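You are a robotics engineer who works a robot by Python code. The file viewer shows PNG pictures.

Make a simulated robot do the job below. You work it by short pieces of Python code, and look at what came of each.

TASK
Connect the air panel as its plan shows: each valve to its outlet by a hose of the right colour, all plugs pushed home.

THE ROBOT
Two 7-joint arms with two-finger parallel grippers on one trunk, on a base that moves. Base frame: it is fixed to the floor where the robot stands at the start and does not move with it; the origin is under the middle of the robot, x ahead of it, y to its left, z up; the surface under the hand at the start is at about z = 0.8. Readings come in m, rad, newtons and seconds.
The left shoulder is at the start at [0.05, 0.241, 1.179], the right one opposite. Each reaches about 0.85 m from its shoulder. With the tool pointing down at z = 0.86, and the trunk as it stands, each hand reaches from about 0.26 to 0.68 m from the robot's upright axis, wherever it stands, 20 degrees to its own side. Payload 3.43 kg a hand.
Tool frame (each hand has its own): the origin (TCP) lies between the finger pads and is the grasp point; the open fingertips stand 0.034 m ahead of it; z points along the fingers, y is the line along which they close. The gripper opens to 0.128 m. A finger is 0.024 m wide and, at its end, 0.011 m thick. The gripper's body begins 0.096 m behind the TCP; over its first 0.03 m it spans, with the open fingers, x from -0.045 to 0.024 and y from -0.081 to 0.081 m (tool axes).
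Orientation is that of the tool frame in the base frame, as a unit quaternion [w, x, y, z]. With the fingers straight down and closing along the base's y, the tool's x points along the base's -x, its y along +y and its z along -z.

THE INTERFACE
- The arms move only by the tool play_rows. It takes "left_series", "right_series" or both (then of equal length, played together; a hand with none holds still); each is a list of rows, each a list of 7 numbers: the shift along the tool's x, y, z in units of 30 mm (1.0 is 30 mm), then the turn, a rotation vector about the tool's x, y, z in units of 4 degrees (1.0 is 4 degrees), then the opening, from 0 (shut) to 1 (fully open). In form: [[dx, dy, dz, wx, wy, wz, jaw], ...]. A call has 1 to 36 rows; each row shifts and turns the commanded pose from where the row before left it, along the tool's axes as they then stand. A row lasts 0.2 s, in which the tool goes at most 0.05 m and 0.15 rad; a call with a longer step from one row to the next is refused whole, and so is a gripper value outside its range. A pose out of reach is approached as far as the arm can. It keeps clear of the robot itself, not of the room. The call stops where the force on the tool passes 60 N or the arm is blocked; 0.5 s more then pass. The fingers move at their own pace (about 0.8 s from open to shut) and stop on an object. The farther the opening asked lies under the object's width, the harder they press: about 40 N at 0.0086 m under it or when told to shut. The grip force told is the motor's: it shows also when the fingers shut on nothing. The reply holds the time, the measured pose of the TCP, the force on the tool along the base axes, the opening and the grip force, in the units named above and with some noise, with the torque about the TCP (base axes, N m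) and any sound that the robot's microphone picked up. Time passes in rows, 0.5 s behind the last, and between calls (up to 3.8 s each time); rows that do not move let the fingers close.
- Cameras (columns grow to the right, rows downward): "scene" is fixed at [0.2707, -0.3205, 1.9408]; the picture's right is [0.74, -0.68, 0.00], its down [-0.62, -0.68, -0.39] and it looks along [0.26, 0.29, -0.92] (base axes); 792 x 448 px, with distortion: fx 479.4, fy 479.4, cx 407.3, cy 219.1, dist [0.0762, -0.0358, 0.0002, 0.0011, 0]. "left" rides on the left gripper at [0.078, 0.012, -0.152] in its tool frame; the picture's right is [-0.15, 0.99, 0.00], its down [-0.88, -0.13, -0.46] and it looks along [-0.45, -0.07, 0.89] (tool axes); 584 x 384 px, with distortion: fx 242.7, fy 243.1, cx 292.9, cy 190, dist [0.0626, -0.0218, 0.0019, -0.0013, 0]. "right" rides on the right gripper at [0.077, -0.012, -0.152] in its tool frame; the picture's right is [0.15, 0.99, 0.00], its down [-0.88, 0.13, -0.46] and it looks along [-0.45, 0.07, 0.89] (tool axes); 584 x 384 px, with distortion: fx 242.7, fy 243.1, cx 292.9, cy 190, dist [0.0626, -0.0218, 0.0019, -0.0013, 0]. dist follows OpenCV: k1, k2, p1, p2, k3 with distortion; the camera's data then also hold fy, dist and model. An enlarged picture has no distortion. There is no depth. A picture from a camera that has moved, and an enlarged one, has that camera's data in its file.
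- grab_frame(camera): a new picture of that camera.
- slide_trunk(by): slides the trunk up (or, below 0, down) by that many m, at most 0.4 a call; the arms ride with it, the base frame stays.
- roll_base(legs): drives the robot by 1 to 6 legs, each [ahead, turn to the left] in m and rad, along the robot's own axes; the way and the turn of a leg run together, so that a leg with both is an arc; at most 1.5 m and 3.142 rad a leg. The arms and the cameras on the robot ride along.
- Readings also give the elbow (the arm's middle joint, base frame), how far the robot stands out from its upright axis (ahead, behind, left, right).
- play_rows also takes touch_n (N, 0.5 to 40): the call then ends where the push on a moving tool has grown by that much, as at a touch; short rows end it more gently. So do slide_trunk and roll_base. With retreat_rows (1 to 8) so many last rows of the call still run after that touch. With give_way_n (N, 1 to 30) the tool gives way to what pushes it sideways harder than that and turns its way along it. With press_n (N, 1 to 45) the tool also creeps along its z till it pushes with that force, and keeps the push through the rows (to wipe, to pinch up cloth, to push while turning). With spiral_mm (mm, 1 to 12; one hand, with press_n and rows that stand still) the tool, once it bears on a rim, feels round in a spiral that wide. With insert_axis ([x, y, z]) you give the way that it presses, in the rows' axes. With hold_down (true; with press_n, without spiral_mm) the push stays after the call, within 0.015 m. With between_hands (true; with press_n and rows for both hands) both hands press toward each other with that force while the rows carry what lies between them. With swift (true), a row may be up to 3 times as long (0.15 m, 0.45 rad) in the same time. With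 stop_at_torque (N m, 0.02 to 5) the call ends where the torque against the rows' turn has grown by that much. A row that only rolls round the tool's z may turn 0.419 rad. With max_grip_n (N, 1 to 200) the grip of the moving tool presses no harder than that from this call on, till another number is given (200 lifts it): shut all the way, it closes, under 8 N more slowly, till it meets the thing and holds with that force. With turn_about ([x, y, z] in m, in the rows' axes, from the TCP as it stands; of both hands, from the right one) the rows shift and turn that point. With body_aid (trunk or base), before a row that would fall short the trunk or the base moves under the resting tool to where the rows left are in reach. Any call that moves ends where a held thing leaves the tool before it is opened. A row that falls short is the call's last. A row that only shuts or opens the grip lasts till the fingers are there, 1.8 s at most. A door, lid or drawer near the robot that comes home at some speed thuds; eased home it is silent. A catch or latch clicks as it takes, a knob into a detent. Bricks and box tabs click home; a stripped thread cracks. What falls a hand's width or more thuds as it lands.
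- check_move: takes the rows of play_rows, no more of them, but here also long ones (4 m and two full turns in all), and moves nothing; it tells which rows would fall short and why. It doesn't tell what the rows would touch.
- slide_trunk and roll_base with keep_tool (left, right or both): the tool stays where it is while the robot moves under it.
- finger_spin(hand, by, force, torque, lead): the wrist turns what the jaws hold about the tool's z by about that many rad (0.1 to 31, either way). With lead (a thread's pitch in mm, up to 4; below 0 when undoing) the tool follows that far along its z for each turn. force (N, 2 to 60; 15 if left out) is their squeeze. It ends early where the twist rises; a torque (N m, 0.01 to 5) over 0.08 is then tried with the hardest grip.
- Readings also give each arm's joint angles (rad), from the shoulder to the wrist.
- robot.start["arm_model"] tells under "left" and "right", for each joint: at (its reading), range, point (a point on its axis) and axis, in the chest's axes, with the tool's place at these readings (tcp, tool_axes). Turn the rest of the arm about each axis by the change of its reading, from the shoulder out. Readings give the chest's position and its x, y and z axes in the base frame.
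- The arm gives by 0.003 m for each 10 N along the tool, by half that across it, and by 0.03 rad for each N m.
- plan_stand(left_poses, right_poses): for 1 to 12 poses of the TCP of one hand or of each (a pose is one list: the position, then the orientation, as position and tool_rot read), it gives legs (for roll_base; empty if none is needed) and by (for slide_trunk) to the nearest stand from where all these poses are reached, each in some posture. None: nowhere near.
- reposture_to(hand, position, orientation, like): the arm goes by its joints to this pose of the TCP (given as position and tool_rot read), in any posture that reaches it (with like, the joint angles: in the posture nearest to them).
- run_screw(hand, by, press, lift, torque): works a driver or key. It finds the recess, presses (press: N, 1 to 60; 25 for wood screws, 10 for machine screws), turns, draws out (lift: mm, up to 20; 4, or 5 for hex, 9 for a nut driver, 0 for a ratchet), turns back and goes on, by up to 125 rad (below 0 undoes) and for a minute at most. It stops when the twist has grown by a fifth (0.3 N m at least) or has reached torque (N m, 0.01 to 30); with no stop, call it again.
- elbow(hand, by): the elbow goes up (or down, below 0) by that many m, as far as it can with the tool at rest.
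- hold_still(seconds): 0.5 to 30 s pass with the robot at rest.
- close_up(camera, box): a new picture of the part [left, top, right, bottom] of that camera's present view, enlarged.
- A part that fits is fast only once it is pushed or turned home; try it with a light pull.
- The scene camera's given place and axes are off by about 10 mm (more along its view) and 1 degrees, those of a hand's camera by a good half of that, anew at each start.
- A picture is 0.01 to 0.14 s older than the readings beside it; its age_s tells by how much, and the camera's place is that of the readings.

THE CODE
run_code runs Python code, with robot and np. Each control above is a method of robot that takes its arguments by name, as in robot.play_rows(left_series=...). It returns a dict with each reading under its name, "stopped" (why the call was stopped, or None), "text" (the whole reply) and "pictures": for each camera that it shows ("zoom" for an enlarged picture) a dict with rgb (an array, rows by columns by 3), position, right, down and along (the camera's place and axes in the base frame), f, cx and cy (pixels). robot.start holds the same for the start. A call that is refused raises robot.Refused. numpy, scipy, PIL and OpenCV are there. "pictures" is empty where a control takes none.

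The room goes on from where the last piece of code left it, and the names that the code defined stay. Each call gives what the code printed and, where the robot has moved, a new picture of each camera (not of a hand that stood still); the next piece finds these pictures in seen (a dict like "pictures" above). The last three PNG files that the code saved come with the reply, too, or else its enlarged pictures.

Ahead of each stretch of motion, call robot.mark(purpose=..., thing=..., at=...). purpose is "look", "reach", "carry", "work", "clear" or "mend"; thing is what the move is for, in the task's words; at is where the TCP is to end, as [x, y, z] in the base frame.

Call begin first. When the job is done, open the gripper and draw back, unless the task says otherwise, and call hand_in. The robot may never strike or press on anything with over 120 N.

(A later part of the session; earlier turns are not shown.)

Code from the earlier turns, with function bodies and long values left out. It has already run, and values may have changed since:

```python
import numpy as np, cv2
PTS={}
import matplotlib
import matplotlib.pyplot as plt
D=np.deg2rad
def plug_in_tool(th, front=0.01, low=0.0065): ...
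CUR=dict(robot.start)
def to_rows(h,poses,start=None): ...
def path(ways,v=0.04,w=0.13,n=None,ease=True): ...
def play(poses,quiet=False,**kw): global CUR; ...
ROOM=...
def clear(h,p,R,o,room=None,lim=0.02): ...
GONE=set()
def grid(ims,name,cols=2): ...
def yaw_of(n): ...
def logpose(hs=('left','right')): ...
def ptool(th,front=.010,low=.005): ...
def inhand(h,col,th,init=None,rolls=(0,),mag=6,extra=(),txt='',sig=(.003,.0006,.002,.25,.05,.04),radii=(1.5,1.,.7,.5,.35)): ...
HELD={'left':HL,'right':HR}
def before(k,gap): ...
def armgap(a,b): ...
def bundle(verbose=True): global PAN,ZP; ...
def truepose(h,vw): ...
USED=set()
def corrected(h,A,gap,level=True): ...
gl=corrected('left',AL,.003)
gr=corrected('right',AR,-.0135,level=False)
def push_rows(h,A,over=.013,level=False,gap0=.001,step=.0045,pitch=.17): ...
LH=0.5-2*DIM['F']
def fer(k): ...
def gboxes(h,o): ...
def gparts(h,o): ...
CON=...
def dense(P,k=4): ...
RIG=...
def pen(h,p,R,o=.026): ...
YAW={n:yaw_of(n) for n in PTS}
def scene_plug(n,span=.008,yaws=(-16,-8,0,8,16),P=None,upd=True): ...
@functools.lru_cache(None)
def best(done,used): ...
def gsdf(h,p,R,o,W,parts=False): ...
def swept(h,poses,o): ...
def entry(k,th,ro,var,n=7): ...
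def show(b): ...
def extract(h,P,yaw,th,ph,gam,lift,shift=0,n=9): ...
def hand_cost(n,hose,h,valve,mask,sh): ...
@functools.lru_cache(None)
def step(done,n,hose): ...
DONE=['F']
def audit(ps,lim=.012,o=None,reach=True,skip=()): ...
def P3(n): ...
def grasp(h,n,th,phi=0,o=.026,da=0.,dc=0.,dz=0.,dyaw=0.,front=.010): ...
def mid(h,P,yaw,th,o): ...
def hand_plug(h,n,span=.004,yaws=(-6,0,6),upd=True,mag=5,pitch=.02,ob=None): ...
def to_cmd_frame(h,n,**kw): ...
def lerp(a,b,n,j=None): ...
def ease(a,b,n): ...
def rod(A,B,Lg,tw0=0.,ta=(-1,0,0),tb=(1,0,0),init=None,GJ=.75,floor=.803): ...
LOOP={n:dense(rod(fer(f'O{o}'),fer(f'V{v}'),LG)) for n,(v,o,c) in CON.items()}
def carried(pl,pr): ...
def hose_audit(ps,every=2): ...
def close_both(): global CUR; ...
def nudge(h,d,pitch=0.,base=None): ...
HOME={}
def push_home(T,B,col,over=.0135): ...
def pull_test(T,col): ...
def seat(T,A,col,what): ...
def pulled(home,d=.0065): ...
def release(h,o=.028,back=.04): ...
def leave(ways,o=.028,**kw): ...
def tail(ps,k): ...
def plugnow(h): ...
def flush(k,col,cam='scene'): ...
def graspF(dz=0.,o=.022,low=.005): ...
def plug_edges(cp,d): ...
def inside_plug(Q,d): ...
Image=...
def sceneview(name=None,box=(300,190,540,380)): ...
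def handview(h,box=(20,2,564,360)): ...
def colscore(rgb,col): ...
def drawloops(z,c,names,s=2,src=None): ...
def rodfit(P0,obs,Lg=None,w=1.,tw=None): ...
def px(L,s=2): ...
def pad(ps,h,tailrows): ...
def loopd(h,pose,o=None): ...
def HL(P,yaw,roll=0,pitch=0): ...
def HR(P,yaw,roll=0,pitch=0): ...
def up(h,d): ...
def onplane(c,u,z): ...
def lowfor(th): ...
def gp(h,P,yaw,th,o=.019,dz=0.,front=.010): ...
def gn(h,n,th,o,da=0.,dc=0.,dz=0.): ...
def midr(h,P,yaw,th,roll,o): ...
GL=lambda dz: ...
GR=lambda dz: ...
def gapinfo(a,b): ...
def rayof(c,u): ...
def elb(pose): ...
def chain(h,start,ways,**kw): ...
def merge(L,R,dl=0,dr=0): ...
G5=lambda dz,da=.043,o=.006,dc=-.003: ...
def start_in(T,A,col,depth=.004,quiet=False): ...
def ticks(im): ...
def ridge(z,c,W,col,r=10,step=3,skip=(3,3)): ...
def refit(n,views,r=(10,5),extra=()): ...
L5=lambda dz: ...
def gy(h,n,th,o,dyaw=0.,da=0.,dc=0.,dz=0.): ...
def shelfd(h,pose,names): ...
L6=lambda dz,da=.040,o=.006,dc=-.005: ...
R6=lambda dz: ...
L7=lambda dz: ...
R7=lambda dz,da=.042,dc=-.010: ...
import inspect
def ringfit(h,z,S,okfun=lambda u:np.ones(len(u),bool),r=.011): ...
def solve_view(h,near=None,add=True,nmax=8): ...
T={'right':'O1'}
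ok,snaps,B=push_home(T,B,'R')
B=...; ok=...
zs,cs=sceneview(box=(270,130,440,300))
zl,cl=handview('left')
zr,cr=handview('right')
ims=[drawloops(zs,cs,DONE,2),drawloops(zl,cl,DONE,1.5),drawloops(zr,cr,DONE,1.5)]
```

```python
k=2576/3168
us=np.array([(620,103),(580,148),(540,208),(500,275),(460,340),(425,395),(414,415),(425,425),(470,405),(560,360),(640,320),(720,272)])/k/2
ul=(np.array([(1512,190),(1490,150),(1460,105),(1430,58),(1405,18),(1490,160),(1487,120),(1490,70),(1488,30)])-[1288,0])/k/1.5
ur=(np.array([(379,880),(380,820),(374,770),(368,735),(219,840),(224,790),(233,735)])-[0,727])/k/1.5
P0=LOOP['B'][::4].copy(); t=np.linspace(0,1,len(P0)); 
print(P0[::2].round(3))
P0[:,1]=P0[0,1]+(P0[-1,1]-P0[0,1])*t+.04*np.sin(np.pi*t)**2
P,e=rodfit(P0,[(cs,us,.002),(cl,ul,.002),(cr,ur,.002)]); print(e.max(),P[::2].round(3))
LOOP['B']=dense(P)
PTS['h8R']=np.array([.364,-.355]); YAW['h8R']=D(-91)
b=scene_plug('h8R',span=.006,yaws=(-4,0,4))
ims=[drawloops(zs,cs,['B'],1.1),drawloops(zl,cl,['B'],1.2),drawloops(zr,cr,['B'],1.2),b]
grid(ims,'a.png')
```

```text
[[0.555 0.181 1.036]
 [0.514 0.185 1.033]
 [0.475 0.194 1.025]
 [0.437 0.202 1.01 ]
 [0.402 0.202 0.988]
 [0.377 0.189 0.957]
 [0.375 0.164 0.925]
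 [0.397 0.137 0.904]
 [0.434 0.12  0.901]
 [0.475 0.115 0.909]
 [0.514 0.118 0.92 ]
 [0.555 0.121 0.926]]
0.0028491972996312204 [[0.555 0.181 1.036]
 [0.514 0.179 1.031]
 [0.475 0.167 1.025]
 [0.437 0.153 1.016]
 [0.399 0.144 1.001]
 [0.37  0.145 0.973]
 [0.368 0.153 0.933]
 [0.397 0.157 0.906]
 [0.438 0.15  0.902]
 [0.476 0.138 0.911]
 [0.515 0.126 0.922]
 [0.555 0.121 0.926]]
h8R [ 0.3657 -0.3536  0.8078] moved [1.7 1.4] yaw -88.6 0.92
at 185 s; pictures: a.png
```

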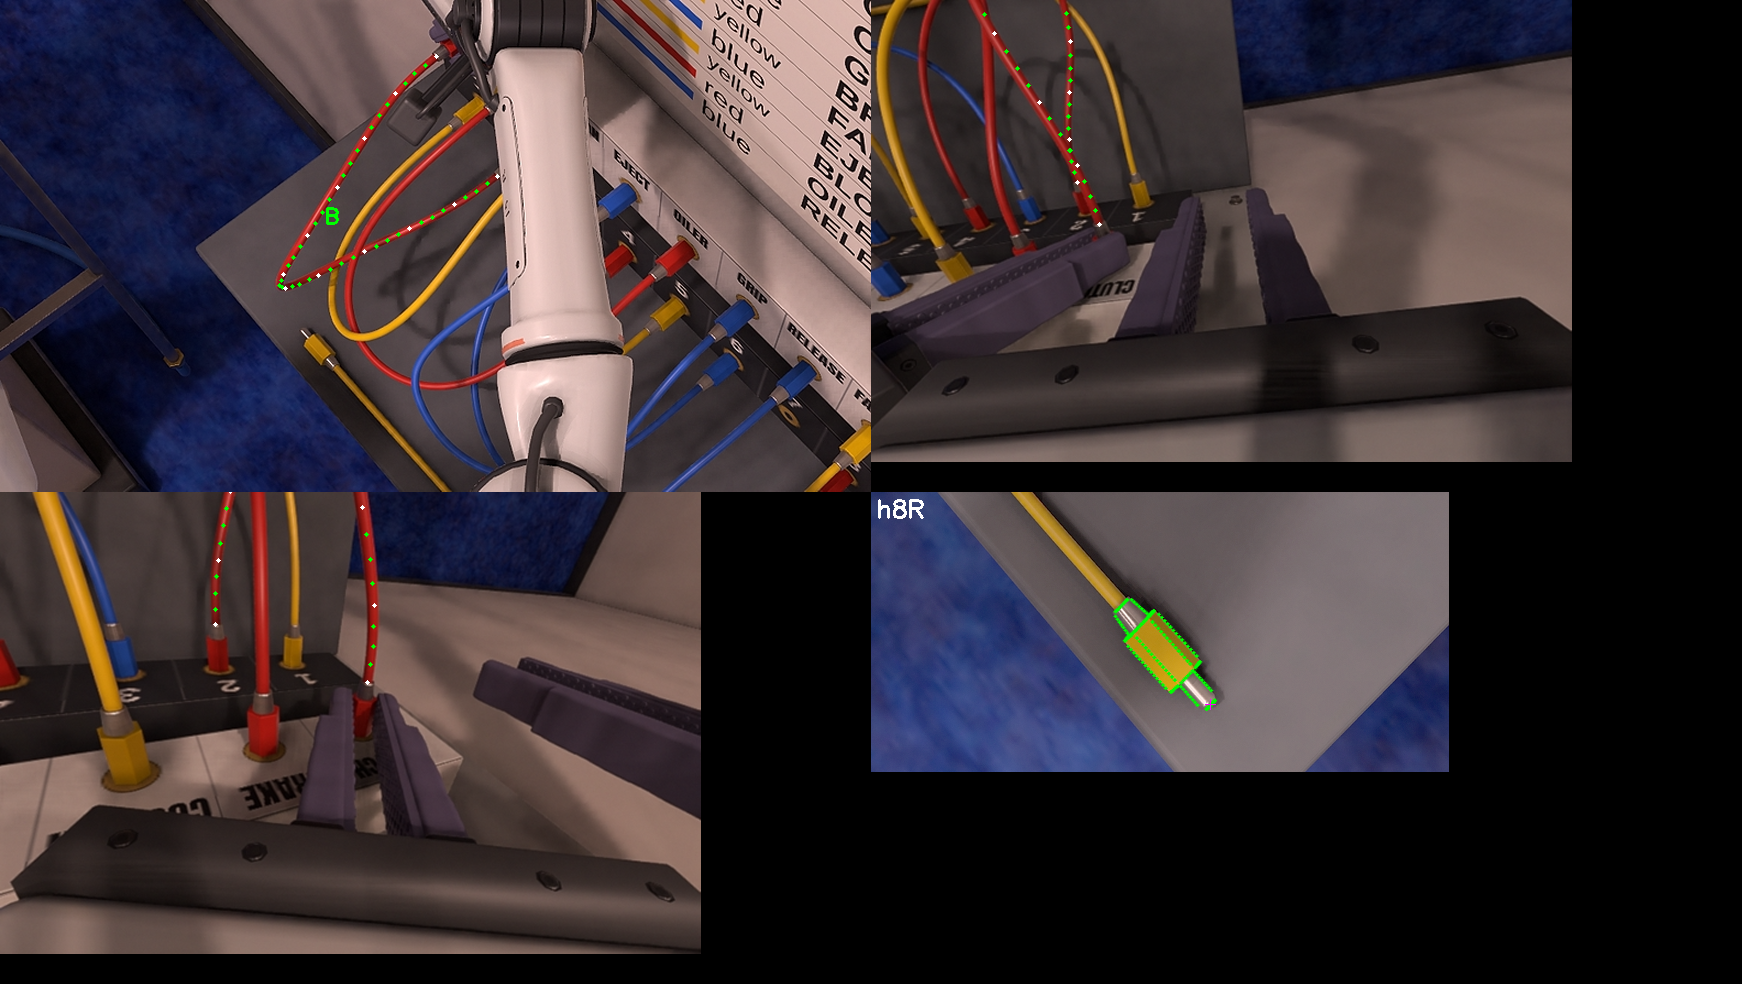

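```python
import matplotlib; matplotlib.use('Agg'); import matplotlib.pyplot as plt
COLS={'R':'r','Y':'orange','B':'b'}
def boxedges(lo,hi):
    C=np.array([[x,y,z] for x in(lo[0],hi[0]) for y in(lo[1],hi[1]) for z in(lo[2],hi[2])]); return [C[[i,j]] for i in range(8) for j in range(i) if bin(i^j).count('1')==1]
def views(poses,name='a.png',extra=(),lim=((.28,.64),(-.42,.3),(.79,1.15))):
    fig,ax=plt.subplots(2,2,figsize=(17,13),gridspec_kw=dict(width_ratios=[2,1]))
    AX=[(ax[0,0],1,0),(ax[1,0],1,2),(ax[1,1],0,2)]
    for a,i,j in AX:
        for n in DONE:
            W=LOOP[n]; a.plot(W[:,i],W[:,j],color=COLS[CON[n][2][0].upper()],lw=2); k=W[:,0].argmin(); a.text(W[k,i],W[k,j],n); a.plot(RIG[n][:,i],RIG[n][:,j],'.',color='gray',ms=8)
        for W in extra: a.plot(W[:,i],W[:,j],'g',lw=2)
        for h,(p,R,jw) in poses:
            for lo,hi in gboxes(h,max(jw*.128,.015)).values():
                for E in boxedges(lo,hi): E=p+E@R.T; a.plot(E[:,i],E[:,j],'k',lw=.6)
        a.set_aspect('equal'); a.grid(); a.set_xlim(lim[i][::-1] if i==1 else lim[i]); a.set_ylim(lim[j])
    ax[0,1].axis('off'); plt.tight_layout(); plt.savefig(name,dpi=100); plt.close()
print(CON)
gl=gn('left','h8L',21,.019,dz=-.0002); gr=gn('right','h8R',6,.019,dz=.002)
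print(loopd('left',gl),loopd('right',gr),elb(gl))
views([('left',gl),('right',gr)])
```

```text
Traceback (most recent call last):
  File "code144", line 1, in <module>
    import matplotlib; matplotlib.use('Agg'); import matplotlib.pyplot as plt
    ^^^^^^^^^^^^^^^^^
ModuleNotFoundError: No module named 'matplotlib'
at 185 s; pictures: none, as the robot has not moved
```

```python
COLS={'R':(220,0,0),'Y':(230,160,0),'B':(0,60,230)}
def boxedges(lo,hi):
    C=np.array([[x,y,z] for x in(lo[0],hi[0]) for y in(lo[1],hi[1]) for z in(lo[2],hi[2])]); return [C[[i,j]] for i in range(8) for j in range(i) if bin(i^j).count('1')==1]
def views(poses,name='a.png',extra=(),lim=((.28,.64),(-.42,.3),(.79,1.15)),sc=1600):
    out=[]
    for i,j in((1,0),(1,2),(0,2)):
        W_=int((lim[i][1]-lim[i][0])*sc); H_=int((lim[j][1]-lim[j][0])*sc); im=np.full((H_,W_,3),255,np.uint8)
        def px(P): P=np.atleast_2d(P); return np.c_[((lim[i][1]-P[:,i]) if i==1 else (P[:,i]-lim[i][0]))*sc,(lim[j][1]-P[:,j])*sc].round().astype(np.int32)
        for ax_ in(i,j):
            for v in np.arange(np.ceil(lim[ax_][0]/.05)*.05,lim[ax_][1],.05):
                P=np.array([[l[0] for l in lim],[l[1] for l in lim]]); P[:,ax_]=v; u=px(P); cv2.line(im,tuple(map(int,u[0])),tuple(map(int,u[1])),(215,215,215),1); cv2.putText(im,'xyz'[ax_]+'%.2f'%v,(int(u[0,0])+2,H_-4) if ax_==i else (2,int(u[0,1])-2),0,.42,(90,90,90),1,cv2.LINE_AA)
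        for n in DONE:
            for u in px(RIG[n]): cv2.circle(im,tuple(map(int,u)),int(.008*sc),(170,170,170),-1)
        for n in DONE:
            W=LOOP[n]; c=COLS[CON[n][2][0].upper()]; cv2.polylines(im,[px(W)],False,c,3,cv2.LINE_AA); u=px(W[len(W)//4])[0]; cv2.putText(im,n,(int(u[0])+5,int(u[1])-5),0,.7,c,2)
        for W in extra: cv2.polylines(im,[px(W)],False,(0,170,0),2,cv2.LINE_AA)
        for h,(p,R,jw) in poses:
            for lo,hi in gboxes(h,max(jw*.128,.015)).values():
                for E in boxedges(lo,hi): cv2.polylines(im,[px(p+E@R.T)],False,(0,0,0),1,cv2.LINE_AA)
        out.append(im)
    Wd=out[1].shape[1]+out[2].shape[1]; top=np.pad(out[0],((0,6),(0,Wd-out[0].shape[1]),(0,0)))
    Image.fromarray(np.vstack([top,np.hstack(out[1:])])).save(name)
print(CON)
gl=gn('left','h8L',21,.019,dz=-.0002); gr=gn('right','h8R',6,.019,dz=.002)
print(loopd('left',gl),loopd('right',gr),elb(gl))
views([('left',gl),('right',gr)])
```

```text
{'A': (1, 3, 'Y'), 'B': (2, 1, 'R'), 'C': (3, 6, 'B'), 'D': (4, 2, 'R'), 'E': (5, 8, 'Y'), 'F': (6, 4, 'B'), 'G': (7, 9, 'Y'), 'H': (8, 5, 'R'), 'I': (9, 7, 'B')}
{'F': {'cam': 2, 'stalk': 14, 'wrist': 22}, 'D': {'f3': -1, 'body': -14, 'lump': 10, 'wrist': 14}, 'A': {'f3': -5, 'body': -21, 'lump': 13, 'stalk': 28, 'wrist': -8}, 'B': {'f3': 31, 'body': 29, 'lump': 1, 'wrist': 20}} {'I': {'body': 30, 'cam': 30}} 145
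at 185 s; pictures: a.png
```

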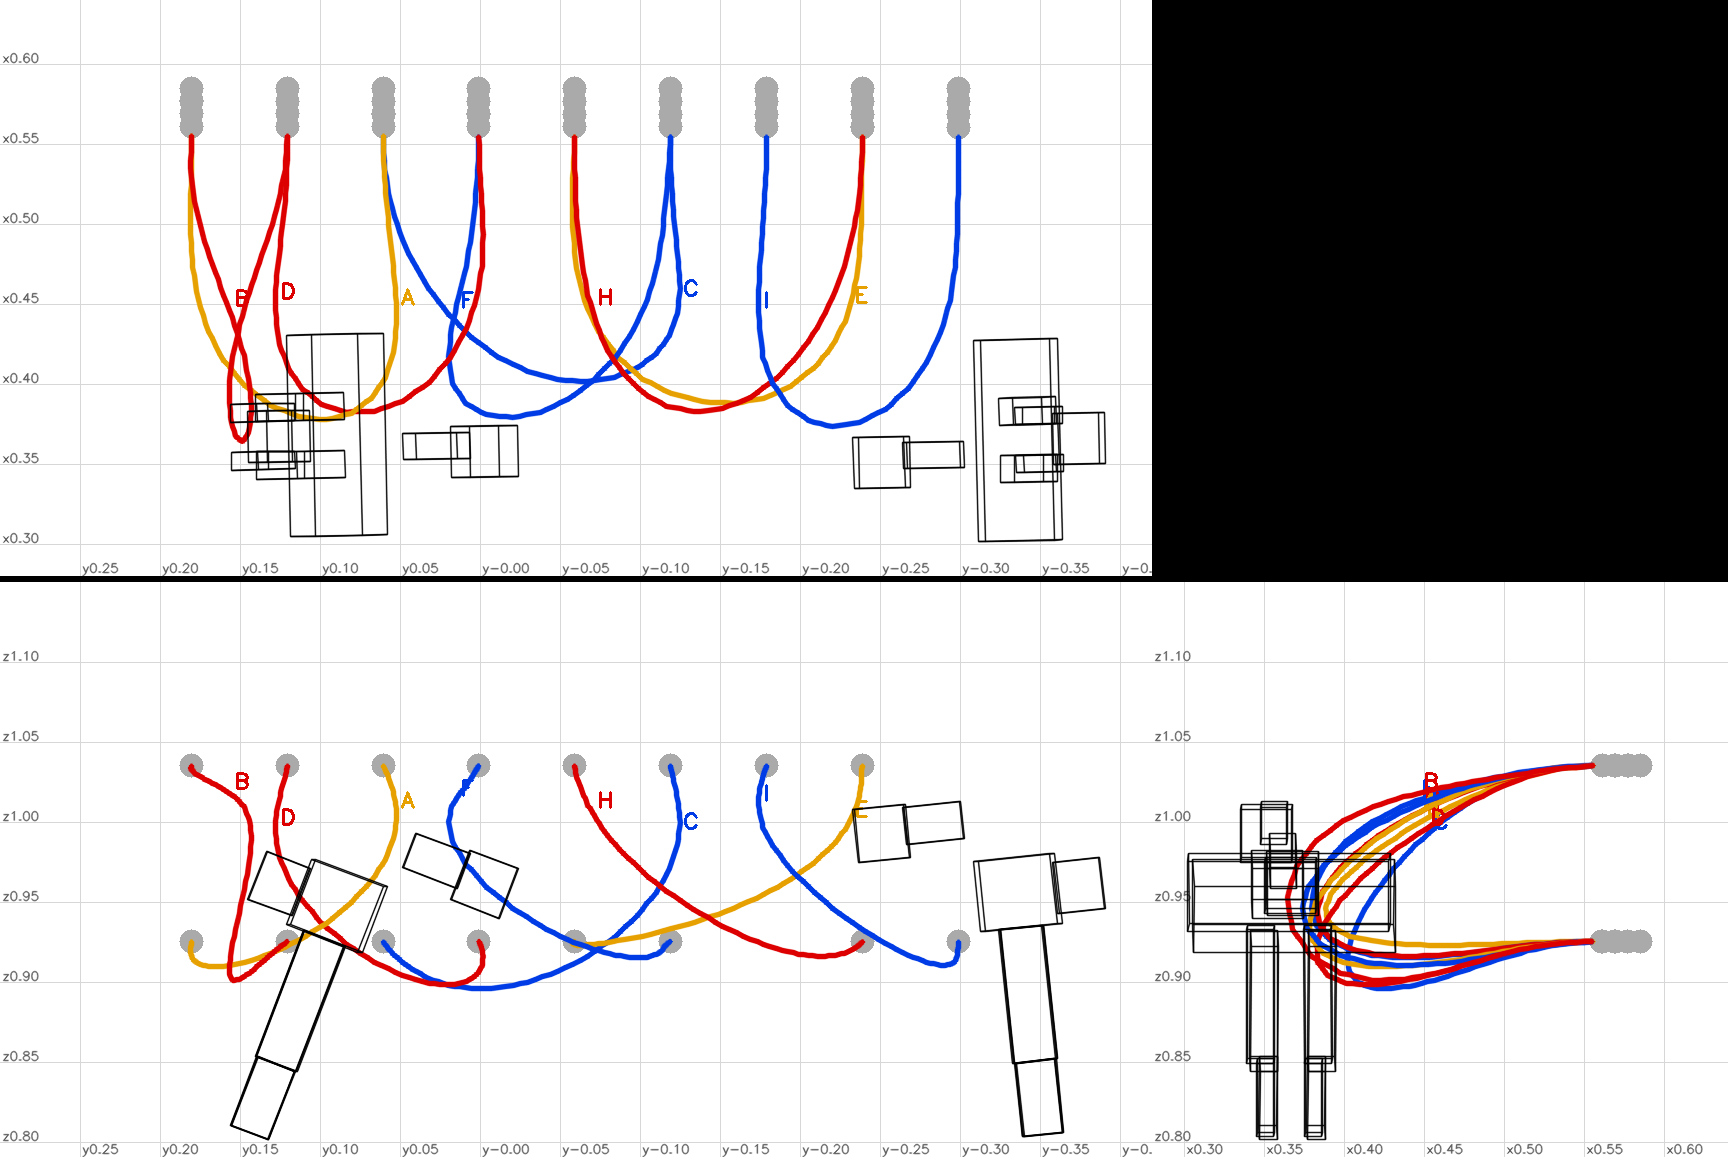

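```python
print(ROOM); print(RIG['C'])
keepH=dict(HELD)
def strandpen(h,pose,o=.015):
    out={}
    for n in 'CIEHF':
        W=LOOP[n]; Wd=np.concatenate([np.linspace(W[i],W[i+1],3,endpoint=False) for i in range(len(W)-1)]); s=np.arange(len(Wd))*LH/len(Wd); s=np.minimum(s,LH-s)
        d=gsdf(h,pose[0],pose[1],o,Wd)-.003; a=np.rad2deg(np.arctan2(-d,s+.002)); k=a.argmax()
        if d.min()<.002: out[n]=(round(d.min()*1e3),round(a[k]),round(s[k]*1e3))
    return out
for th in(18,21,25,30,35,42,50):
    HELD['left']=ptool(D(th))
    for ro in(-8,-12,-16):
        q=HL(before('V7',-.013),0,ro)
        rig={n:round(float(gsdf('left',q[0],q[1],.015,RIG[n]).min()-.008)*1e3) for n in 'CIEHF'}
        print(th,ro,'rig',{k:v for k,v in rig.items() if v<15},'strands',strandpen('left',q),clear('left',q[0],q[1],.015,lim=.006))
HELD.update(keepH)
```

```text
{'vblock': ((0.59, -0.349, 0.899), (0.64, 0.231, 0.972)), 'oblock': ((0.59, -0.349, 1.008), (0.64, 0.231, 1.081)), 'wall': ((0.63, -0.7, 0.7), (0.7, 0.5, 1.7)), 'shelf': ((0.34, -0.42, 0.78), (0.64, 0.3, 0.8))}
[[ 0.585   0.0609  0.9257]
 [ 0.577   0.0609  0.9257]
 [ 0.569   0.0609  0.9257]
 [ 0.561   0.0609  0.9257]
 [ 0.585  -0.1189  1.0356]
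 [ 0.577  -0.1189  1.0356]
 [ 0.569  -0.1189  1.0356]
 [ 0.561  -0.1189  1.0356]]
18 -8 rig {'C': 5, 'I': -1} strands {'C': (1, -2, 41), 'I': (-13, 44, 10)} {'finger-vblock': 2.6}
18 -12 rig {'C': 2, 'I': -2} strands {'C': (-1, 2, 41), 'I': (-6, 48, 0)} {'finger-vblock': 2.6}
18 -16 rig {'C': 0, 'I': 0} strands {'C': (-3, 4, 41), 'I': (2, -3, 29)} {'finger-vblock': 2.6}
21 -8 rig {'C': 7, 'I': 4} strands {'C': (1, -1, 48), 'I': (-13, 33, 17)} {'finger-vblock': 2.6}
21 -12 rig {'C': 5, 'I': 4} strands {'C': (-2, 2, 41), 'I': (-6, 25, 9)} {'finger-vblock': 2.6}
21 -16 rig {'C': 4, 'I': 4} strands {'C': (-4, 5, 41), 'I': (1, -2, 35)} {'finger-vblock': 2.6}
25 -8 rig {'C': 13, 'I': 11} strands {'C': (0, 0, 57), 'I': (-13, 25, 26)} {'finger-vblock': 2.6}
25 -12 rig {'C': 12, 'I': 10} strands {'C': (-3, 3, 57), 'I': (-7, 15, 17)} {'finger-vblock': 2.6}
25 -16 rig {'C': 11, 'I': 10} strands {'C': (-5, 5, 41), 'I': (0, 0, 41)} {'finger-vblock': 2.6}
30 -8 rig {} strands {'C': (-2, 2, 62), 'I': (-14, 20, 36)} {'finger-vblock': 2.7}
30 -12 rig {} strands {'C': (-5, 4, 62), 'I': (-7, 11, 28)} {'finger-vblock': 2.7}
30 -16 rig {} strands {'C': (-7, 6, 62), 'I': (-1, 1, 52)} {'finger-vblock': 2.7}
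35 -8 rig {} strands {'C': (-4, 3, 74), 'I': (-11, 13, 43)} {'finger-vblock': 2.7}
35 -12 rig {} strands {'C': (-7, 5, 74), 'I': (-8, 9, 38)} {'finger-vblock': 2.7}
35 -16 rig {} strands {'C': (-8, 6, 62), 'I': (-3, 3, 73)} {'finger-vblock': 2.7}
42 -8 rig {} strands {'C': (-8, 5, 86), 'I': (-11, 8, 83)} {'finger-vblock': 2.7}
42 -12 rig {} strands {'C': (-10, 6, 86), 'I': (-11, 8, 55)} {'finger-vblock': 2.7}
42 -16 rig {} strands {'C': (-12, 8, 83), 'I': (-10, 7, 83)} {'finger-vblock': 2.7}
50 -8 rig {} strands {'C': (-13, 7, 100), 'I': (-19, 11, 95), 'E': (0, 0, 100)} {'finger-vblock': 2.8}
50 -12 rig {} strands {'C': (-15, 8, 100), 'I': (-18, 11, 95)} {'finger-vblock': 2.8}
50 -16 rig {} strands {'C': (-16, 9, 100), 'I': (-17, 10, 95)} {'finger-vblock': 2.8}
at 185 s; pictures: none, as the robot has not moved
```

```python
THL,THR=25,6
hovL=gn('left','h8L',THL,.026,da=-.024,dc=.008,dz=.055); hovR=gn('right','h8R',THR,.026,da=-.005,dz=.055)
print(hovL[0],hovR[0],[ (h,plugnow(h)) for h in('right',)])
Rw=[midr('right',(.53,.08,1.11),-10,6,22,.026),midr('right',(.46,-.15,1.10),-45,6,8,.026),mid('right',(.385,-.33,1.02),-80,6,.026),mid('right',(.366,-.349,.93),-88,6,.026),hovR]
psR=leave({'right':Rw},o=.026,v=.045,w=.14)['right']
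Lw=[mid('left',(.535,.20,1.09),12,8,.026),mid('left',(.43,.10,1.09),50,18,.026),mid('left',(.345,.065,1.02),86,25,.026),mid('left',(.345,.092,.93),91,25,.026),hovL]
psL=path({'left':Lw},v=.045,w=.14)['left']
for dl in(4,5,6):
    ps=merge(psL,psR,dl,0); print(dl,len(psL),len(psR),min(gapinfo(a,b)[0] for a,b in list(zip(ps['left'],ps['right']))[:14]))
ps=merge(psL,psR,5,0)
audit(tail(ps,3),reach=False); print([elb(q) for q in ps['left']])
print(robot.check_move(**{h+'_series':to_rows(h,ps[h][:36]) for h in ps})['text'])
for i,q in enumerate(ps['left'][-9:]): print(i,(q[0]+q[1]@plug_in_tool(D(25))).round(3),loopd('left',q))
views([('left',ps['left'][-1]),('left',ps['left'][-5]),('right',hovR)])
```

```text
[0.36   0.1061 0.8928] [ 0.3654 -0.3431  0.892 ] [('right', (array([0.5719, 0.1802, 1.0359]), np.float64(-0.5807720851786793)))]
4 18 21 (40, 'body', 'body')
5 18 21 (40, 'body', 'body')
6 18 21 (40, 'body', 'body')
left 20 rows; room {} loops {'A': (-12, 'f3', 19), 'F': (6, 'body', 18), 'D': (-9, 'f3', 19)}
right 20 rows; room {} loops {}
hand gap 0.074 at 0
[54, 54, 54, 54, 54, 62, 77, 87, 97, 109, 124, 141, 158, 176, 197, 216, 232, 241, 241, 230, 215, 197, 189]
every row is in reach
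0 [0.39  0.081 1.076] {}
1 [0.369 0.073 1.062] {}
2 [0.354 0.068 1.045] {}
3 [0.345 0.065 1.025] {}
4 [0.345 0.07  0.996] {}
5 [0.345 0.084 0.953] {'D': {'f1': 25}, 'A': {'f1': 10, 'f3': 28}}
6 [0.346 0.098 0.915] {'F': {'body': 18}, 'D': {'f1': 9, 'f3': 24}, 'A': {'f1': 5, 'f3': 5}}
7 [0.355 0.114 0.879] {'F': {'f3': 29, 'body': 6, 'wrist': 25}, 'D': {'f1': 5, 'f3': -6}, 'A': {'f1': 3, 'f3': -9, 'body': 0}}
8 [0.36  0.121 0.863] {'F': {'body': 6, 'wrist': 16}, 'D': {'f1': 22, 'f3': -9}, 'A': {'f1': 13, 'f3': -12, 'body': -11, 'wrist': 24}}
at 185 s; pictures: scene, a.png
```

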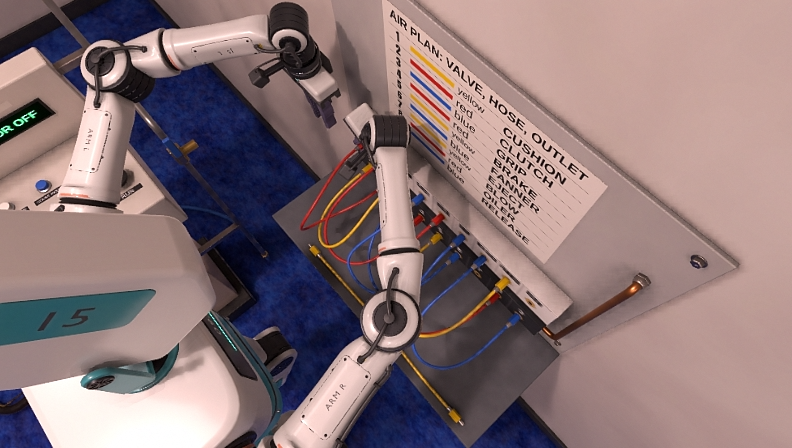

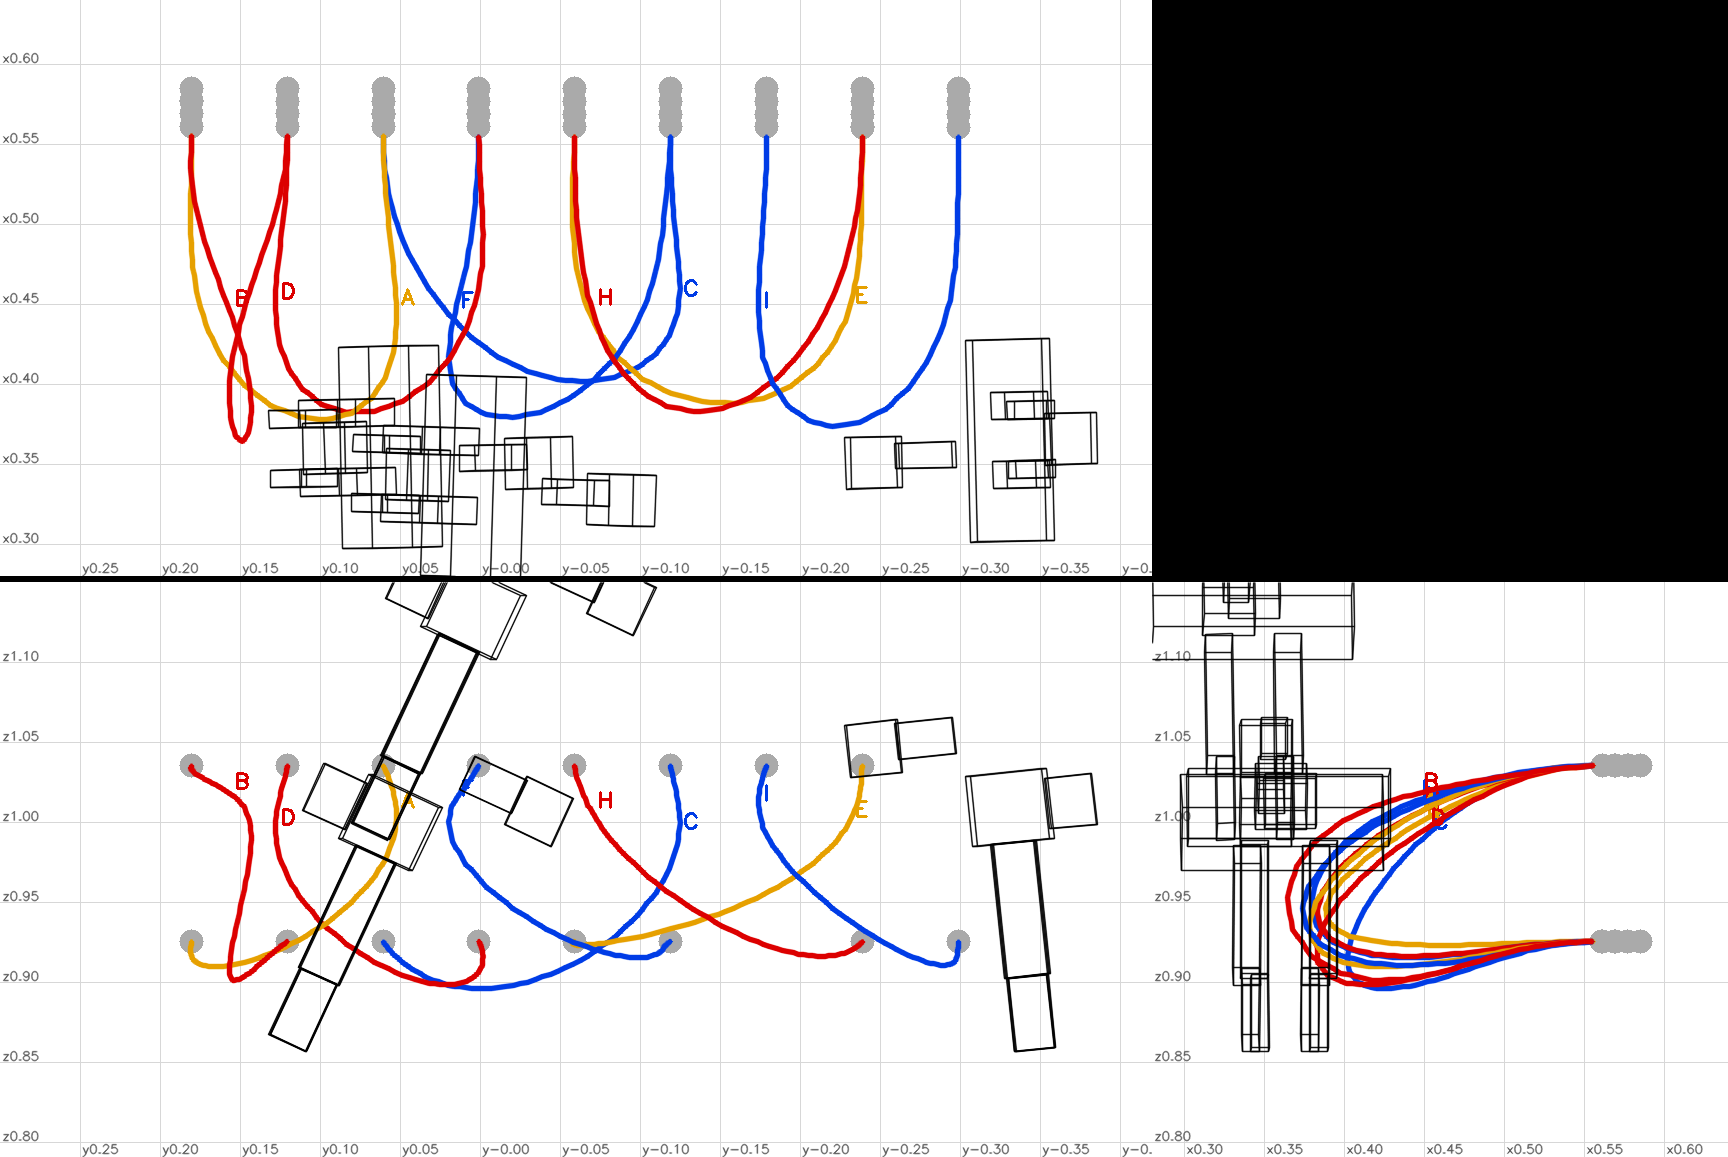

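```python
robot.mark(purpose='clear',thing='red hose, valve 2 to CLUTCH',at=ps['right'][5][0].tolist())
robot.mark(purpose='reach',thing='yellow hose for valve 7 to BLOW',at=hovL[0].tolist())
ps=merge(psL,psR,4,0)
r=play(ps); logpose()
ims=[to_cmd_frame('left','h8L'),to_cmd_frame('right','h8R')]
grid(ims,'a.png')
```

```text
t 190.0 stopped: None
  left [0.3595 0.1063 0.8933] err mm [-0.5  0.2  0.5] rot err deg [ 0.16 -0.02 -0.33] F [-0.2, 0.1, -0.3] open 0.0265 grip 0.1 q [1.976, 0.061, -2.218, 1.864, -1.279, 1.332, 0.009]
  right [ 0.3684 -0.3432  0.8928] err mm [ 3.  -0.1  0.8] rot err deg [-0.16 -0.23  0.39] F [0.4, -0.4, 0.1] open 0.0264 grip 0.1 q [1.876, 1.237, -2.105, 2.136, -1.693, 1.389, -0.709]
  | left joints allow a turn about the tool's z of: [2.967, -2.967]
  | right joints allow a turn about the tool's z of: [3.665, -2.269]
left cam-cmd [-0.4  0.3 -0.7] read-cmd [-0.5  0.2  0.5] rot [-0.07 -0.04 -0.21]
right cam-cmd [ 1.   0.9 -0. ] read-cmd [ 3.  -0.1  0.8] rot [ 0.   -0.28  0.47]
left h8L [0.3674 0.1454 0.807 ] moved [ 0.1 -0.1 -0.9] yaw 91.3 pitch -0.3 160 0.9
right h8R [ 0.3647 -0.3528  0.808 ] moved [-1.   0.7  0. ] yaw -88.7 pitch 0.1 166 0.84
at 190 s; pictures: scene, right, left, a.png
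```

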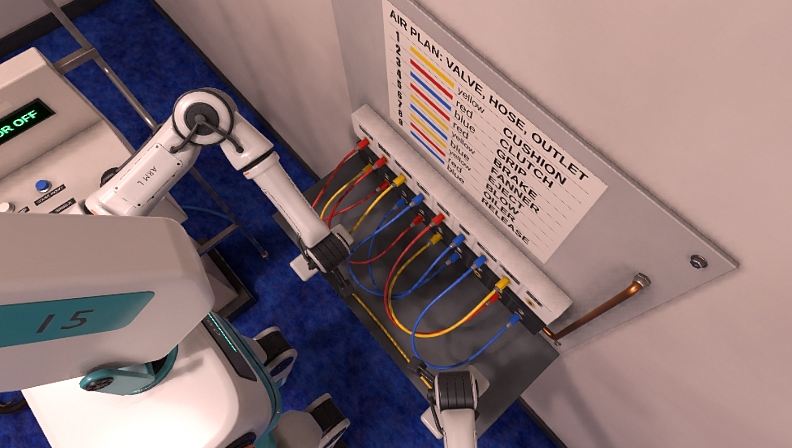

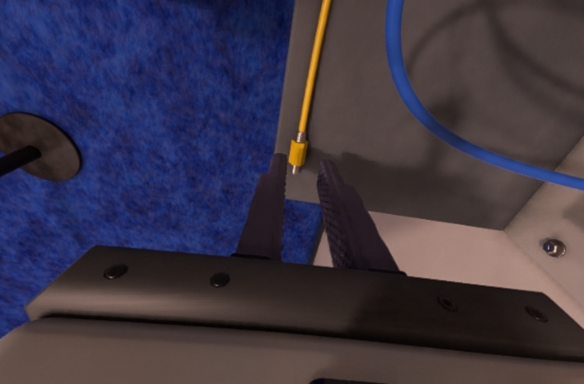

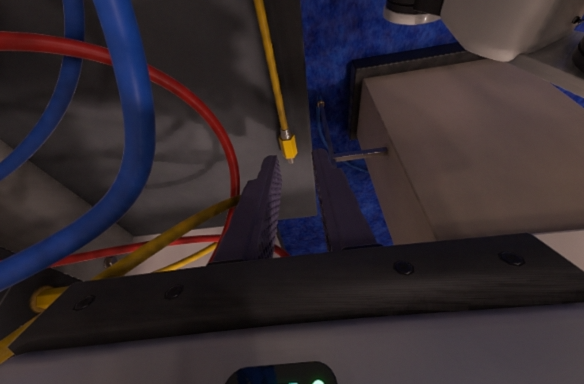

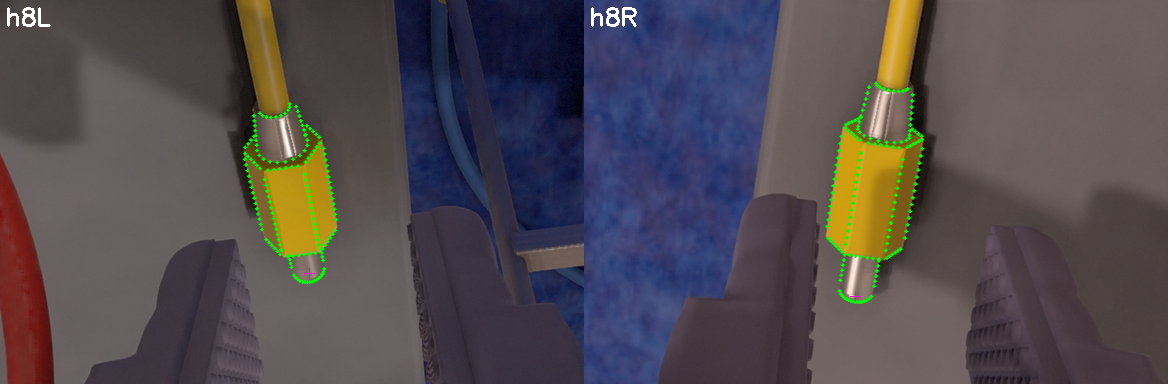

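```python
gl=gn('left','h8L',THL,.024,dz=-.0002); gr=gn('right','h8R',THR,.024,dz=.002)
ps=path({'left':[gn('left','h8L',THL,.025,da=-.008,dz=.022),gl],'right':[gn('right','h8R',THR,.025,da=-.001,dz=.023),gr]},v=.018)
print(len(ps['left']))
robot.mark(purpose='reach',thing='yellow hose for valve 7 to BLOW',at=gl[0].tolist())
r=play(ps); logpose()
ims=[]
for h,th in(('left',THL),('right',THR)):
    HELD[h],im=inhand(h,'Y',D(th),sig=(.003,.003,.002,.1,.03,.04)); ims.append(im)
grid(ims,'a.png')
```

```text
5
t 191.5 stopped: None
  left [0.3674 0.13   0.8374] err mm [-0.7  0.1 -0.2] rot err deg [ 0.07 -0.06  0.13] F [-0.1, -0.5, 1.0] open 0.0248 grip 0.0 q [1.834, 0.103, -2.283, 1.831, -1.431, 1.292, 0.03]
  right [ 0.3654 -0.3472  0.8382] err mm [ 1.8  1.  -0.8] rot err deg [-0.16 -0.26  0.05] F [0.3, 0.6, -0.4] open 0.0244 grip 0.0 q [1.749, 1.206, -2.154, 2.087, -1.803, 1.258, -0.674]
  | left joints allow a turn about the tool's z of: [2.967, -2.967]
  | right joints allow a turn about the tool's z of: [3.665, -2.269]
left cam-cmd [-0.  -0.3  1.4] read-cmd [-0.7  0.1 -0.2] rot [ 0.07 -0.05  0.08]
right cam-cmd [ 1.5  0.9 -1.8] read-cmd [ 1.8  1.  -0.8] rot [ 0.01 -0.12  0.04]
left plug in tool [-1.9 -0.1 34.1] vs plan (a,side,up) [ 0.9 -0.1  0.7] yaw -0.2 pitch -0.7 roll -0.6 159 0.96
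right plug in tool [-3.9 -0.2 31.2] vs plan (a,side,up) [ 1.6 -0.2 -0.6] yaw -0.3 pitch 0.8 roll -1.5 162 0.86
at 192 s; pictures: scene, right, left, a.png
```

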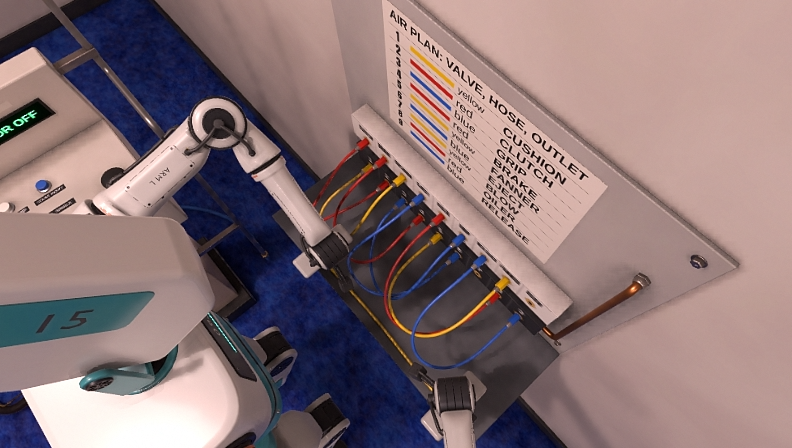

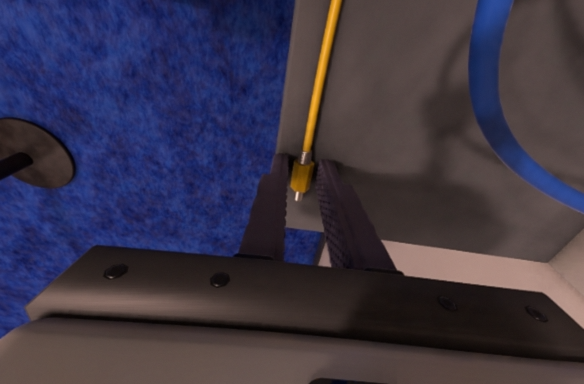

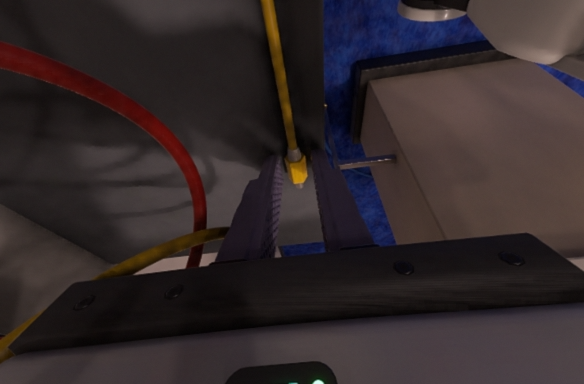

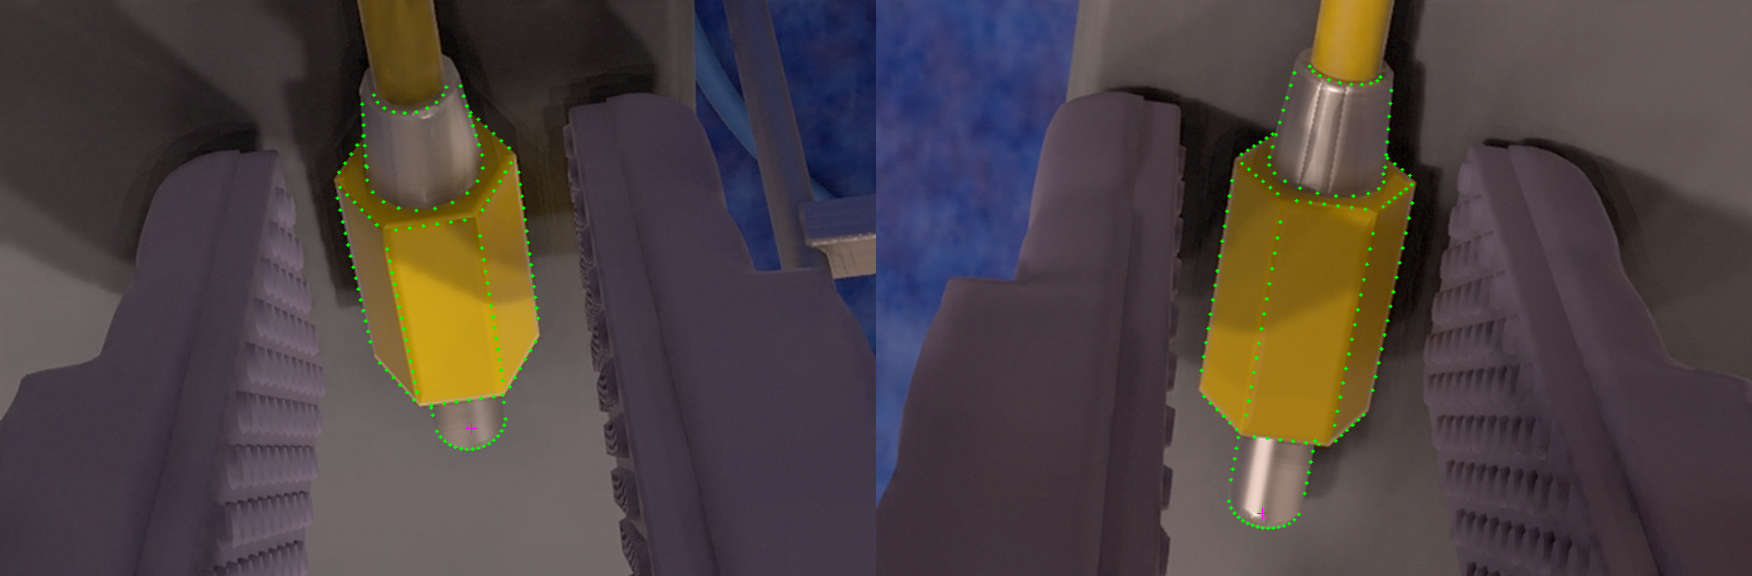

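```python
qr=up('right',[0,-.001,-.0012]); ql=up('left',[0,0,0])
robot.mark(purpose='reach',thing='yellow hose for valve 7 to BLOW, grip',at=qr[0].tolist())
r=play({'left':[ql]*3,'right':[qr]*3}); logpose()
ims=[]
for h,th in(('left',THL),('right',THR)):
    HELD[h],im=inhand(h,'Y',D(th),rolls=(0,D(30),D(-15),D(15))); ims.append(im)
grid(ims,'a.png'); print(plugnow('left'),plugnow('right'))
```

```text
t 192.2 stopped: None
  left [0.3674 0.13   0.8375] err mm [-0.7  0.1 -0.1] rot err deg [-0.17 -0.14  0.11] F [-0.4, 0.4, -0.2] open 0.0143 grip 40.1 q [1.836, 0.103, -2.283, 1.833, -1.431, 1.29, 0.031]
  right [ 0.364  -0.3495  0.8371] err mm [ 0.4 -0.3 -0.7] rot err deg [-0.16 -0.26  0.05] F [0.4, 0.8, -0.4] open 0.0142 grip 39.7 q [1.747, 1.21, -2.155, 2.086, -1.805, 1.257, -0.679]
  | left joints allow a turn about the tool's z of: [2.967, -2.967]
  | right joints allow a turn about the tool's z of: [3.665, -2.269]
left cam-cmd [-0.  -0.4  1.5] read-cmd [-0.7  0.1 -0.1] rot [ 0.05 -0.12  0.05]
right cam-cmd [ 3.   1.6 -0.2] read-cmd [ 0.4 -0.3 -0.7] rot [ 0.06 -0.23  0.14]
left plug in tool [-1.5  0.1 33.5] vs plan (a,side,up) [0.3 0.1 1.2] yaw -0.2 pitch -0.5 roll 0.5 126 0.96
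right plug in tool [-2.2 -0.7 28.7] vs plan (a,side,up) [-0.3 -0.7  1.7] yaw -0.2 pitch -0.6 roll -0.2 111 0.88
(array([0.3676, 0.1454, 0.8079]), np.float64(91.1164045850058)) (array([ 0.363 , -0.3544,  0.8095]), np.float64(-88.98740275324414))
at 192 s; pictures: scene, right, left, a.png
```

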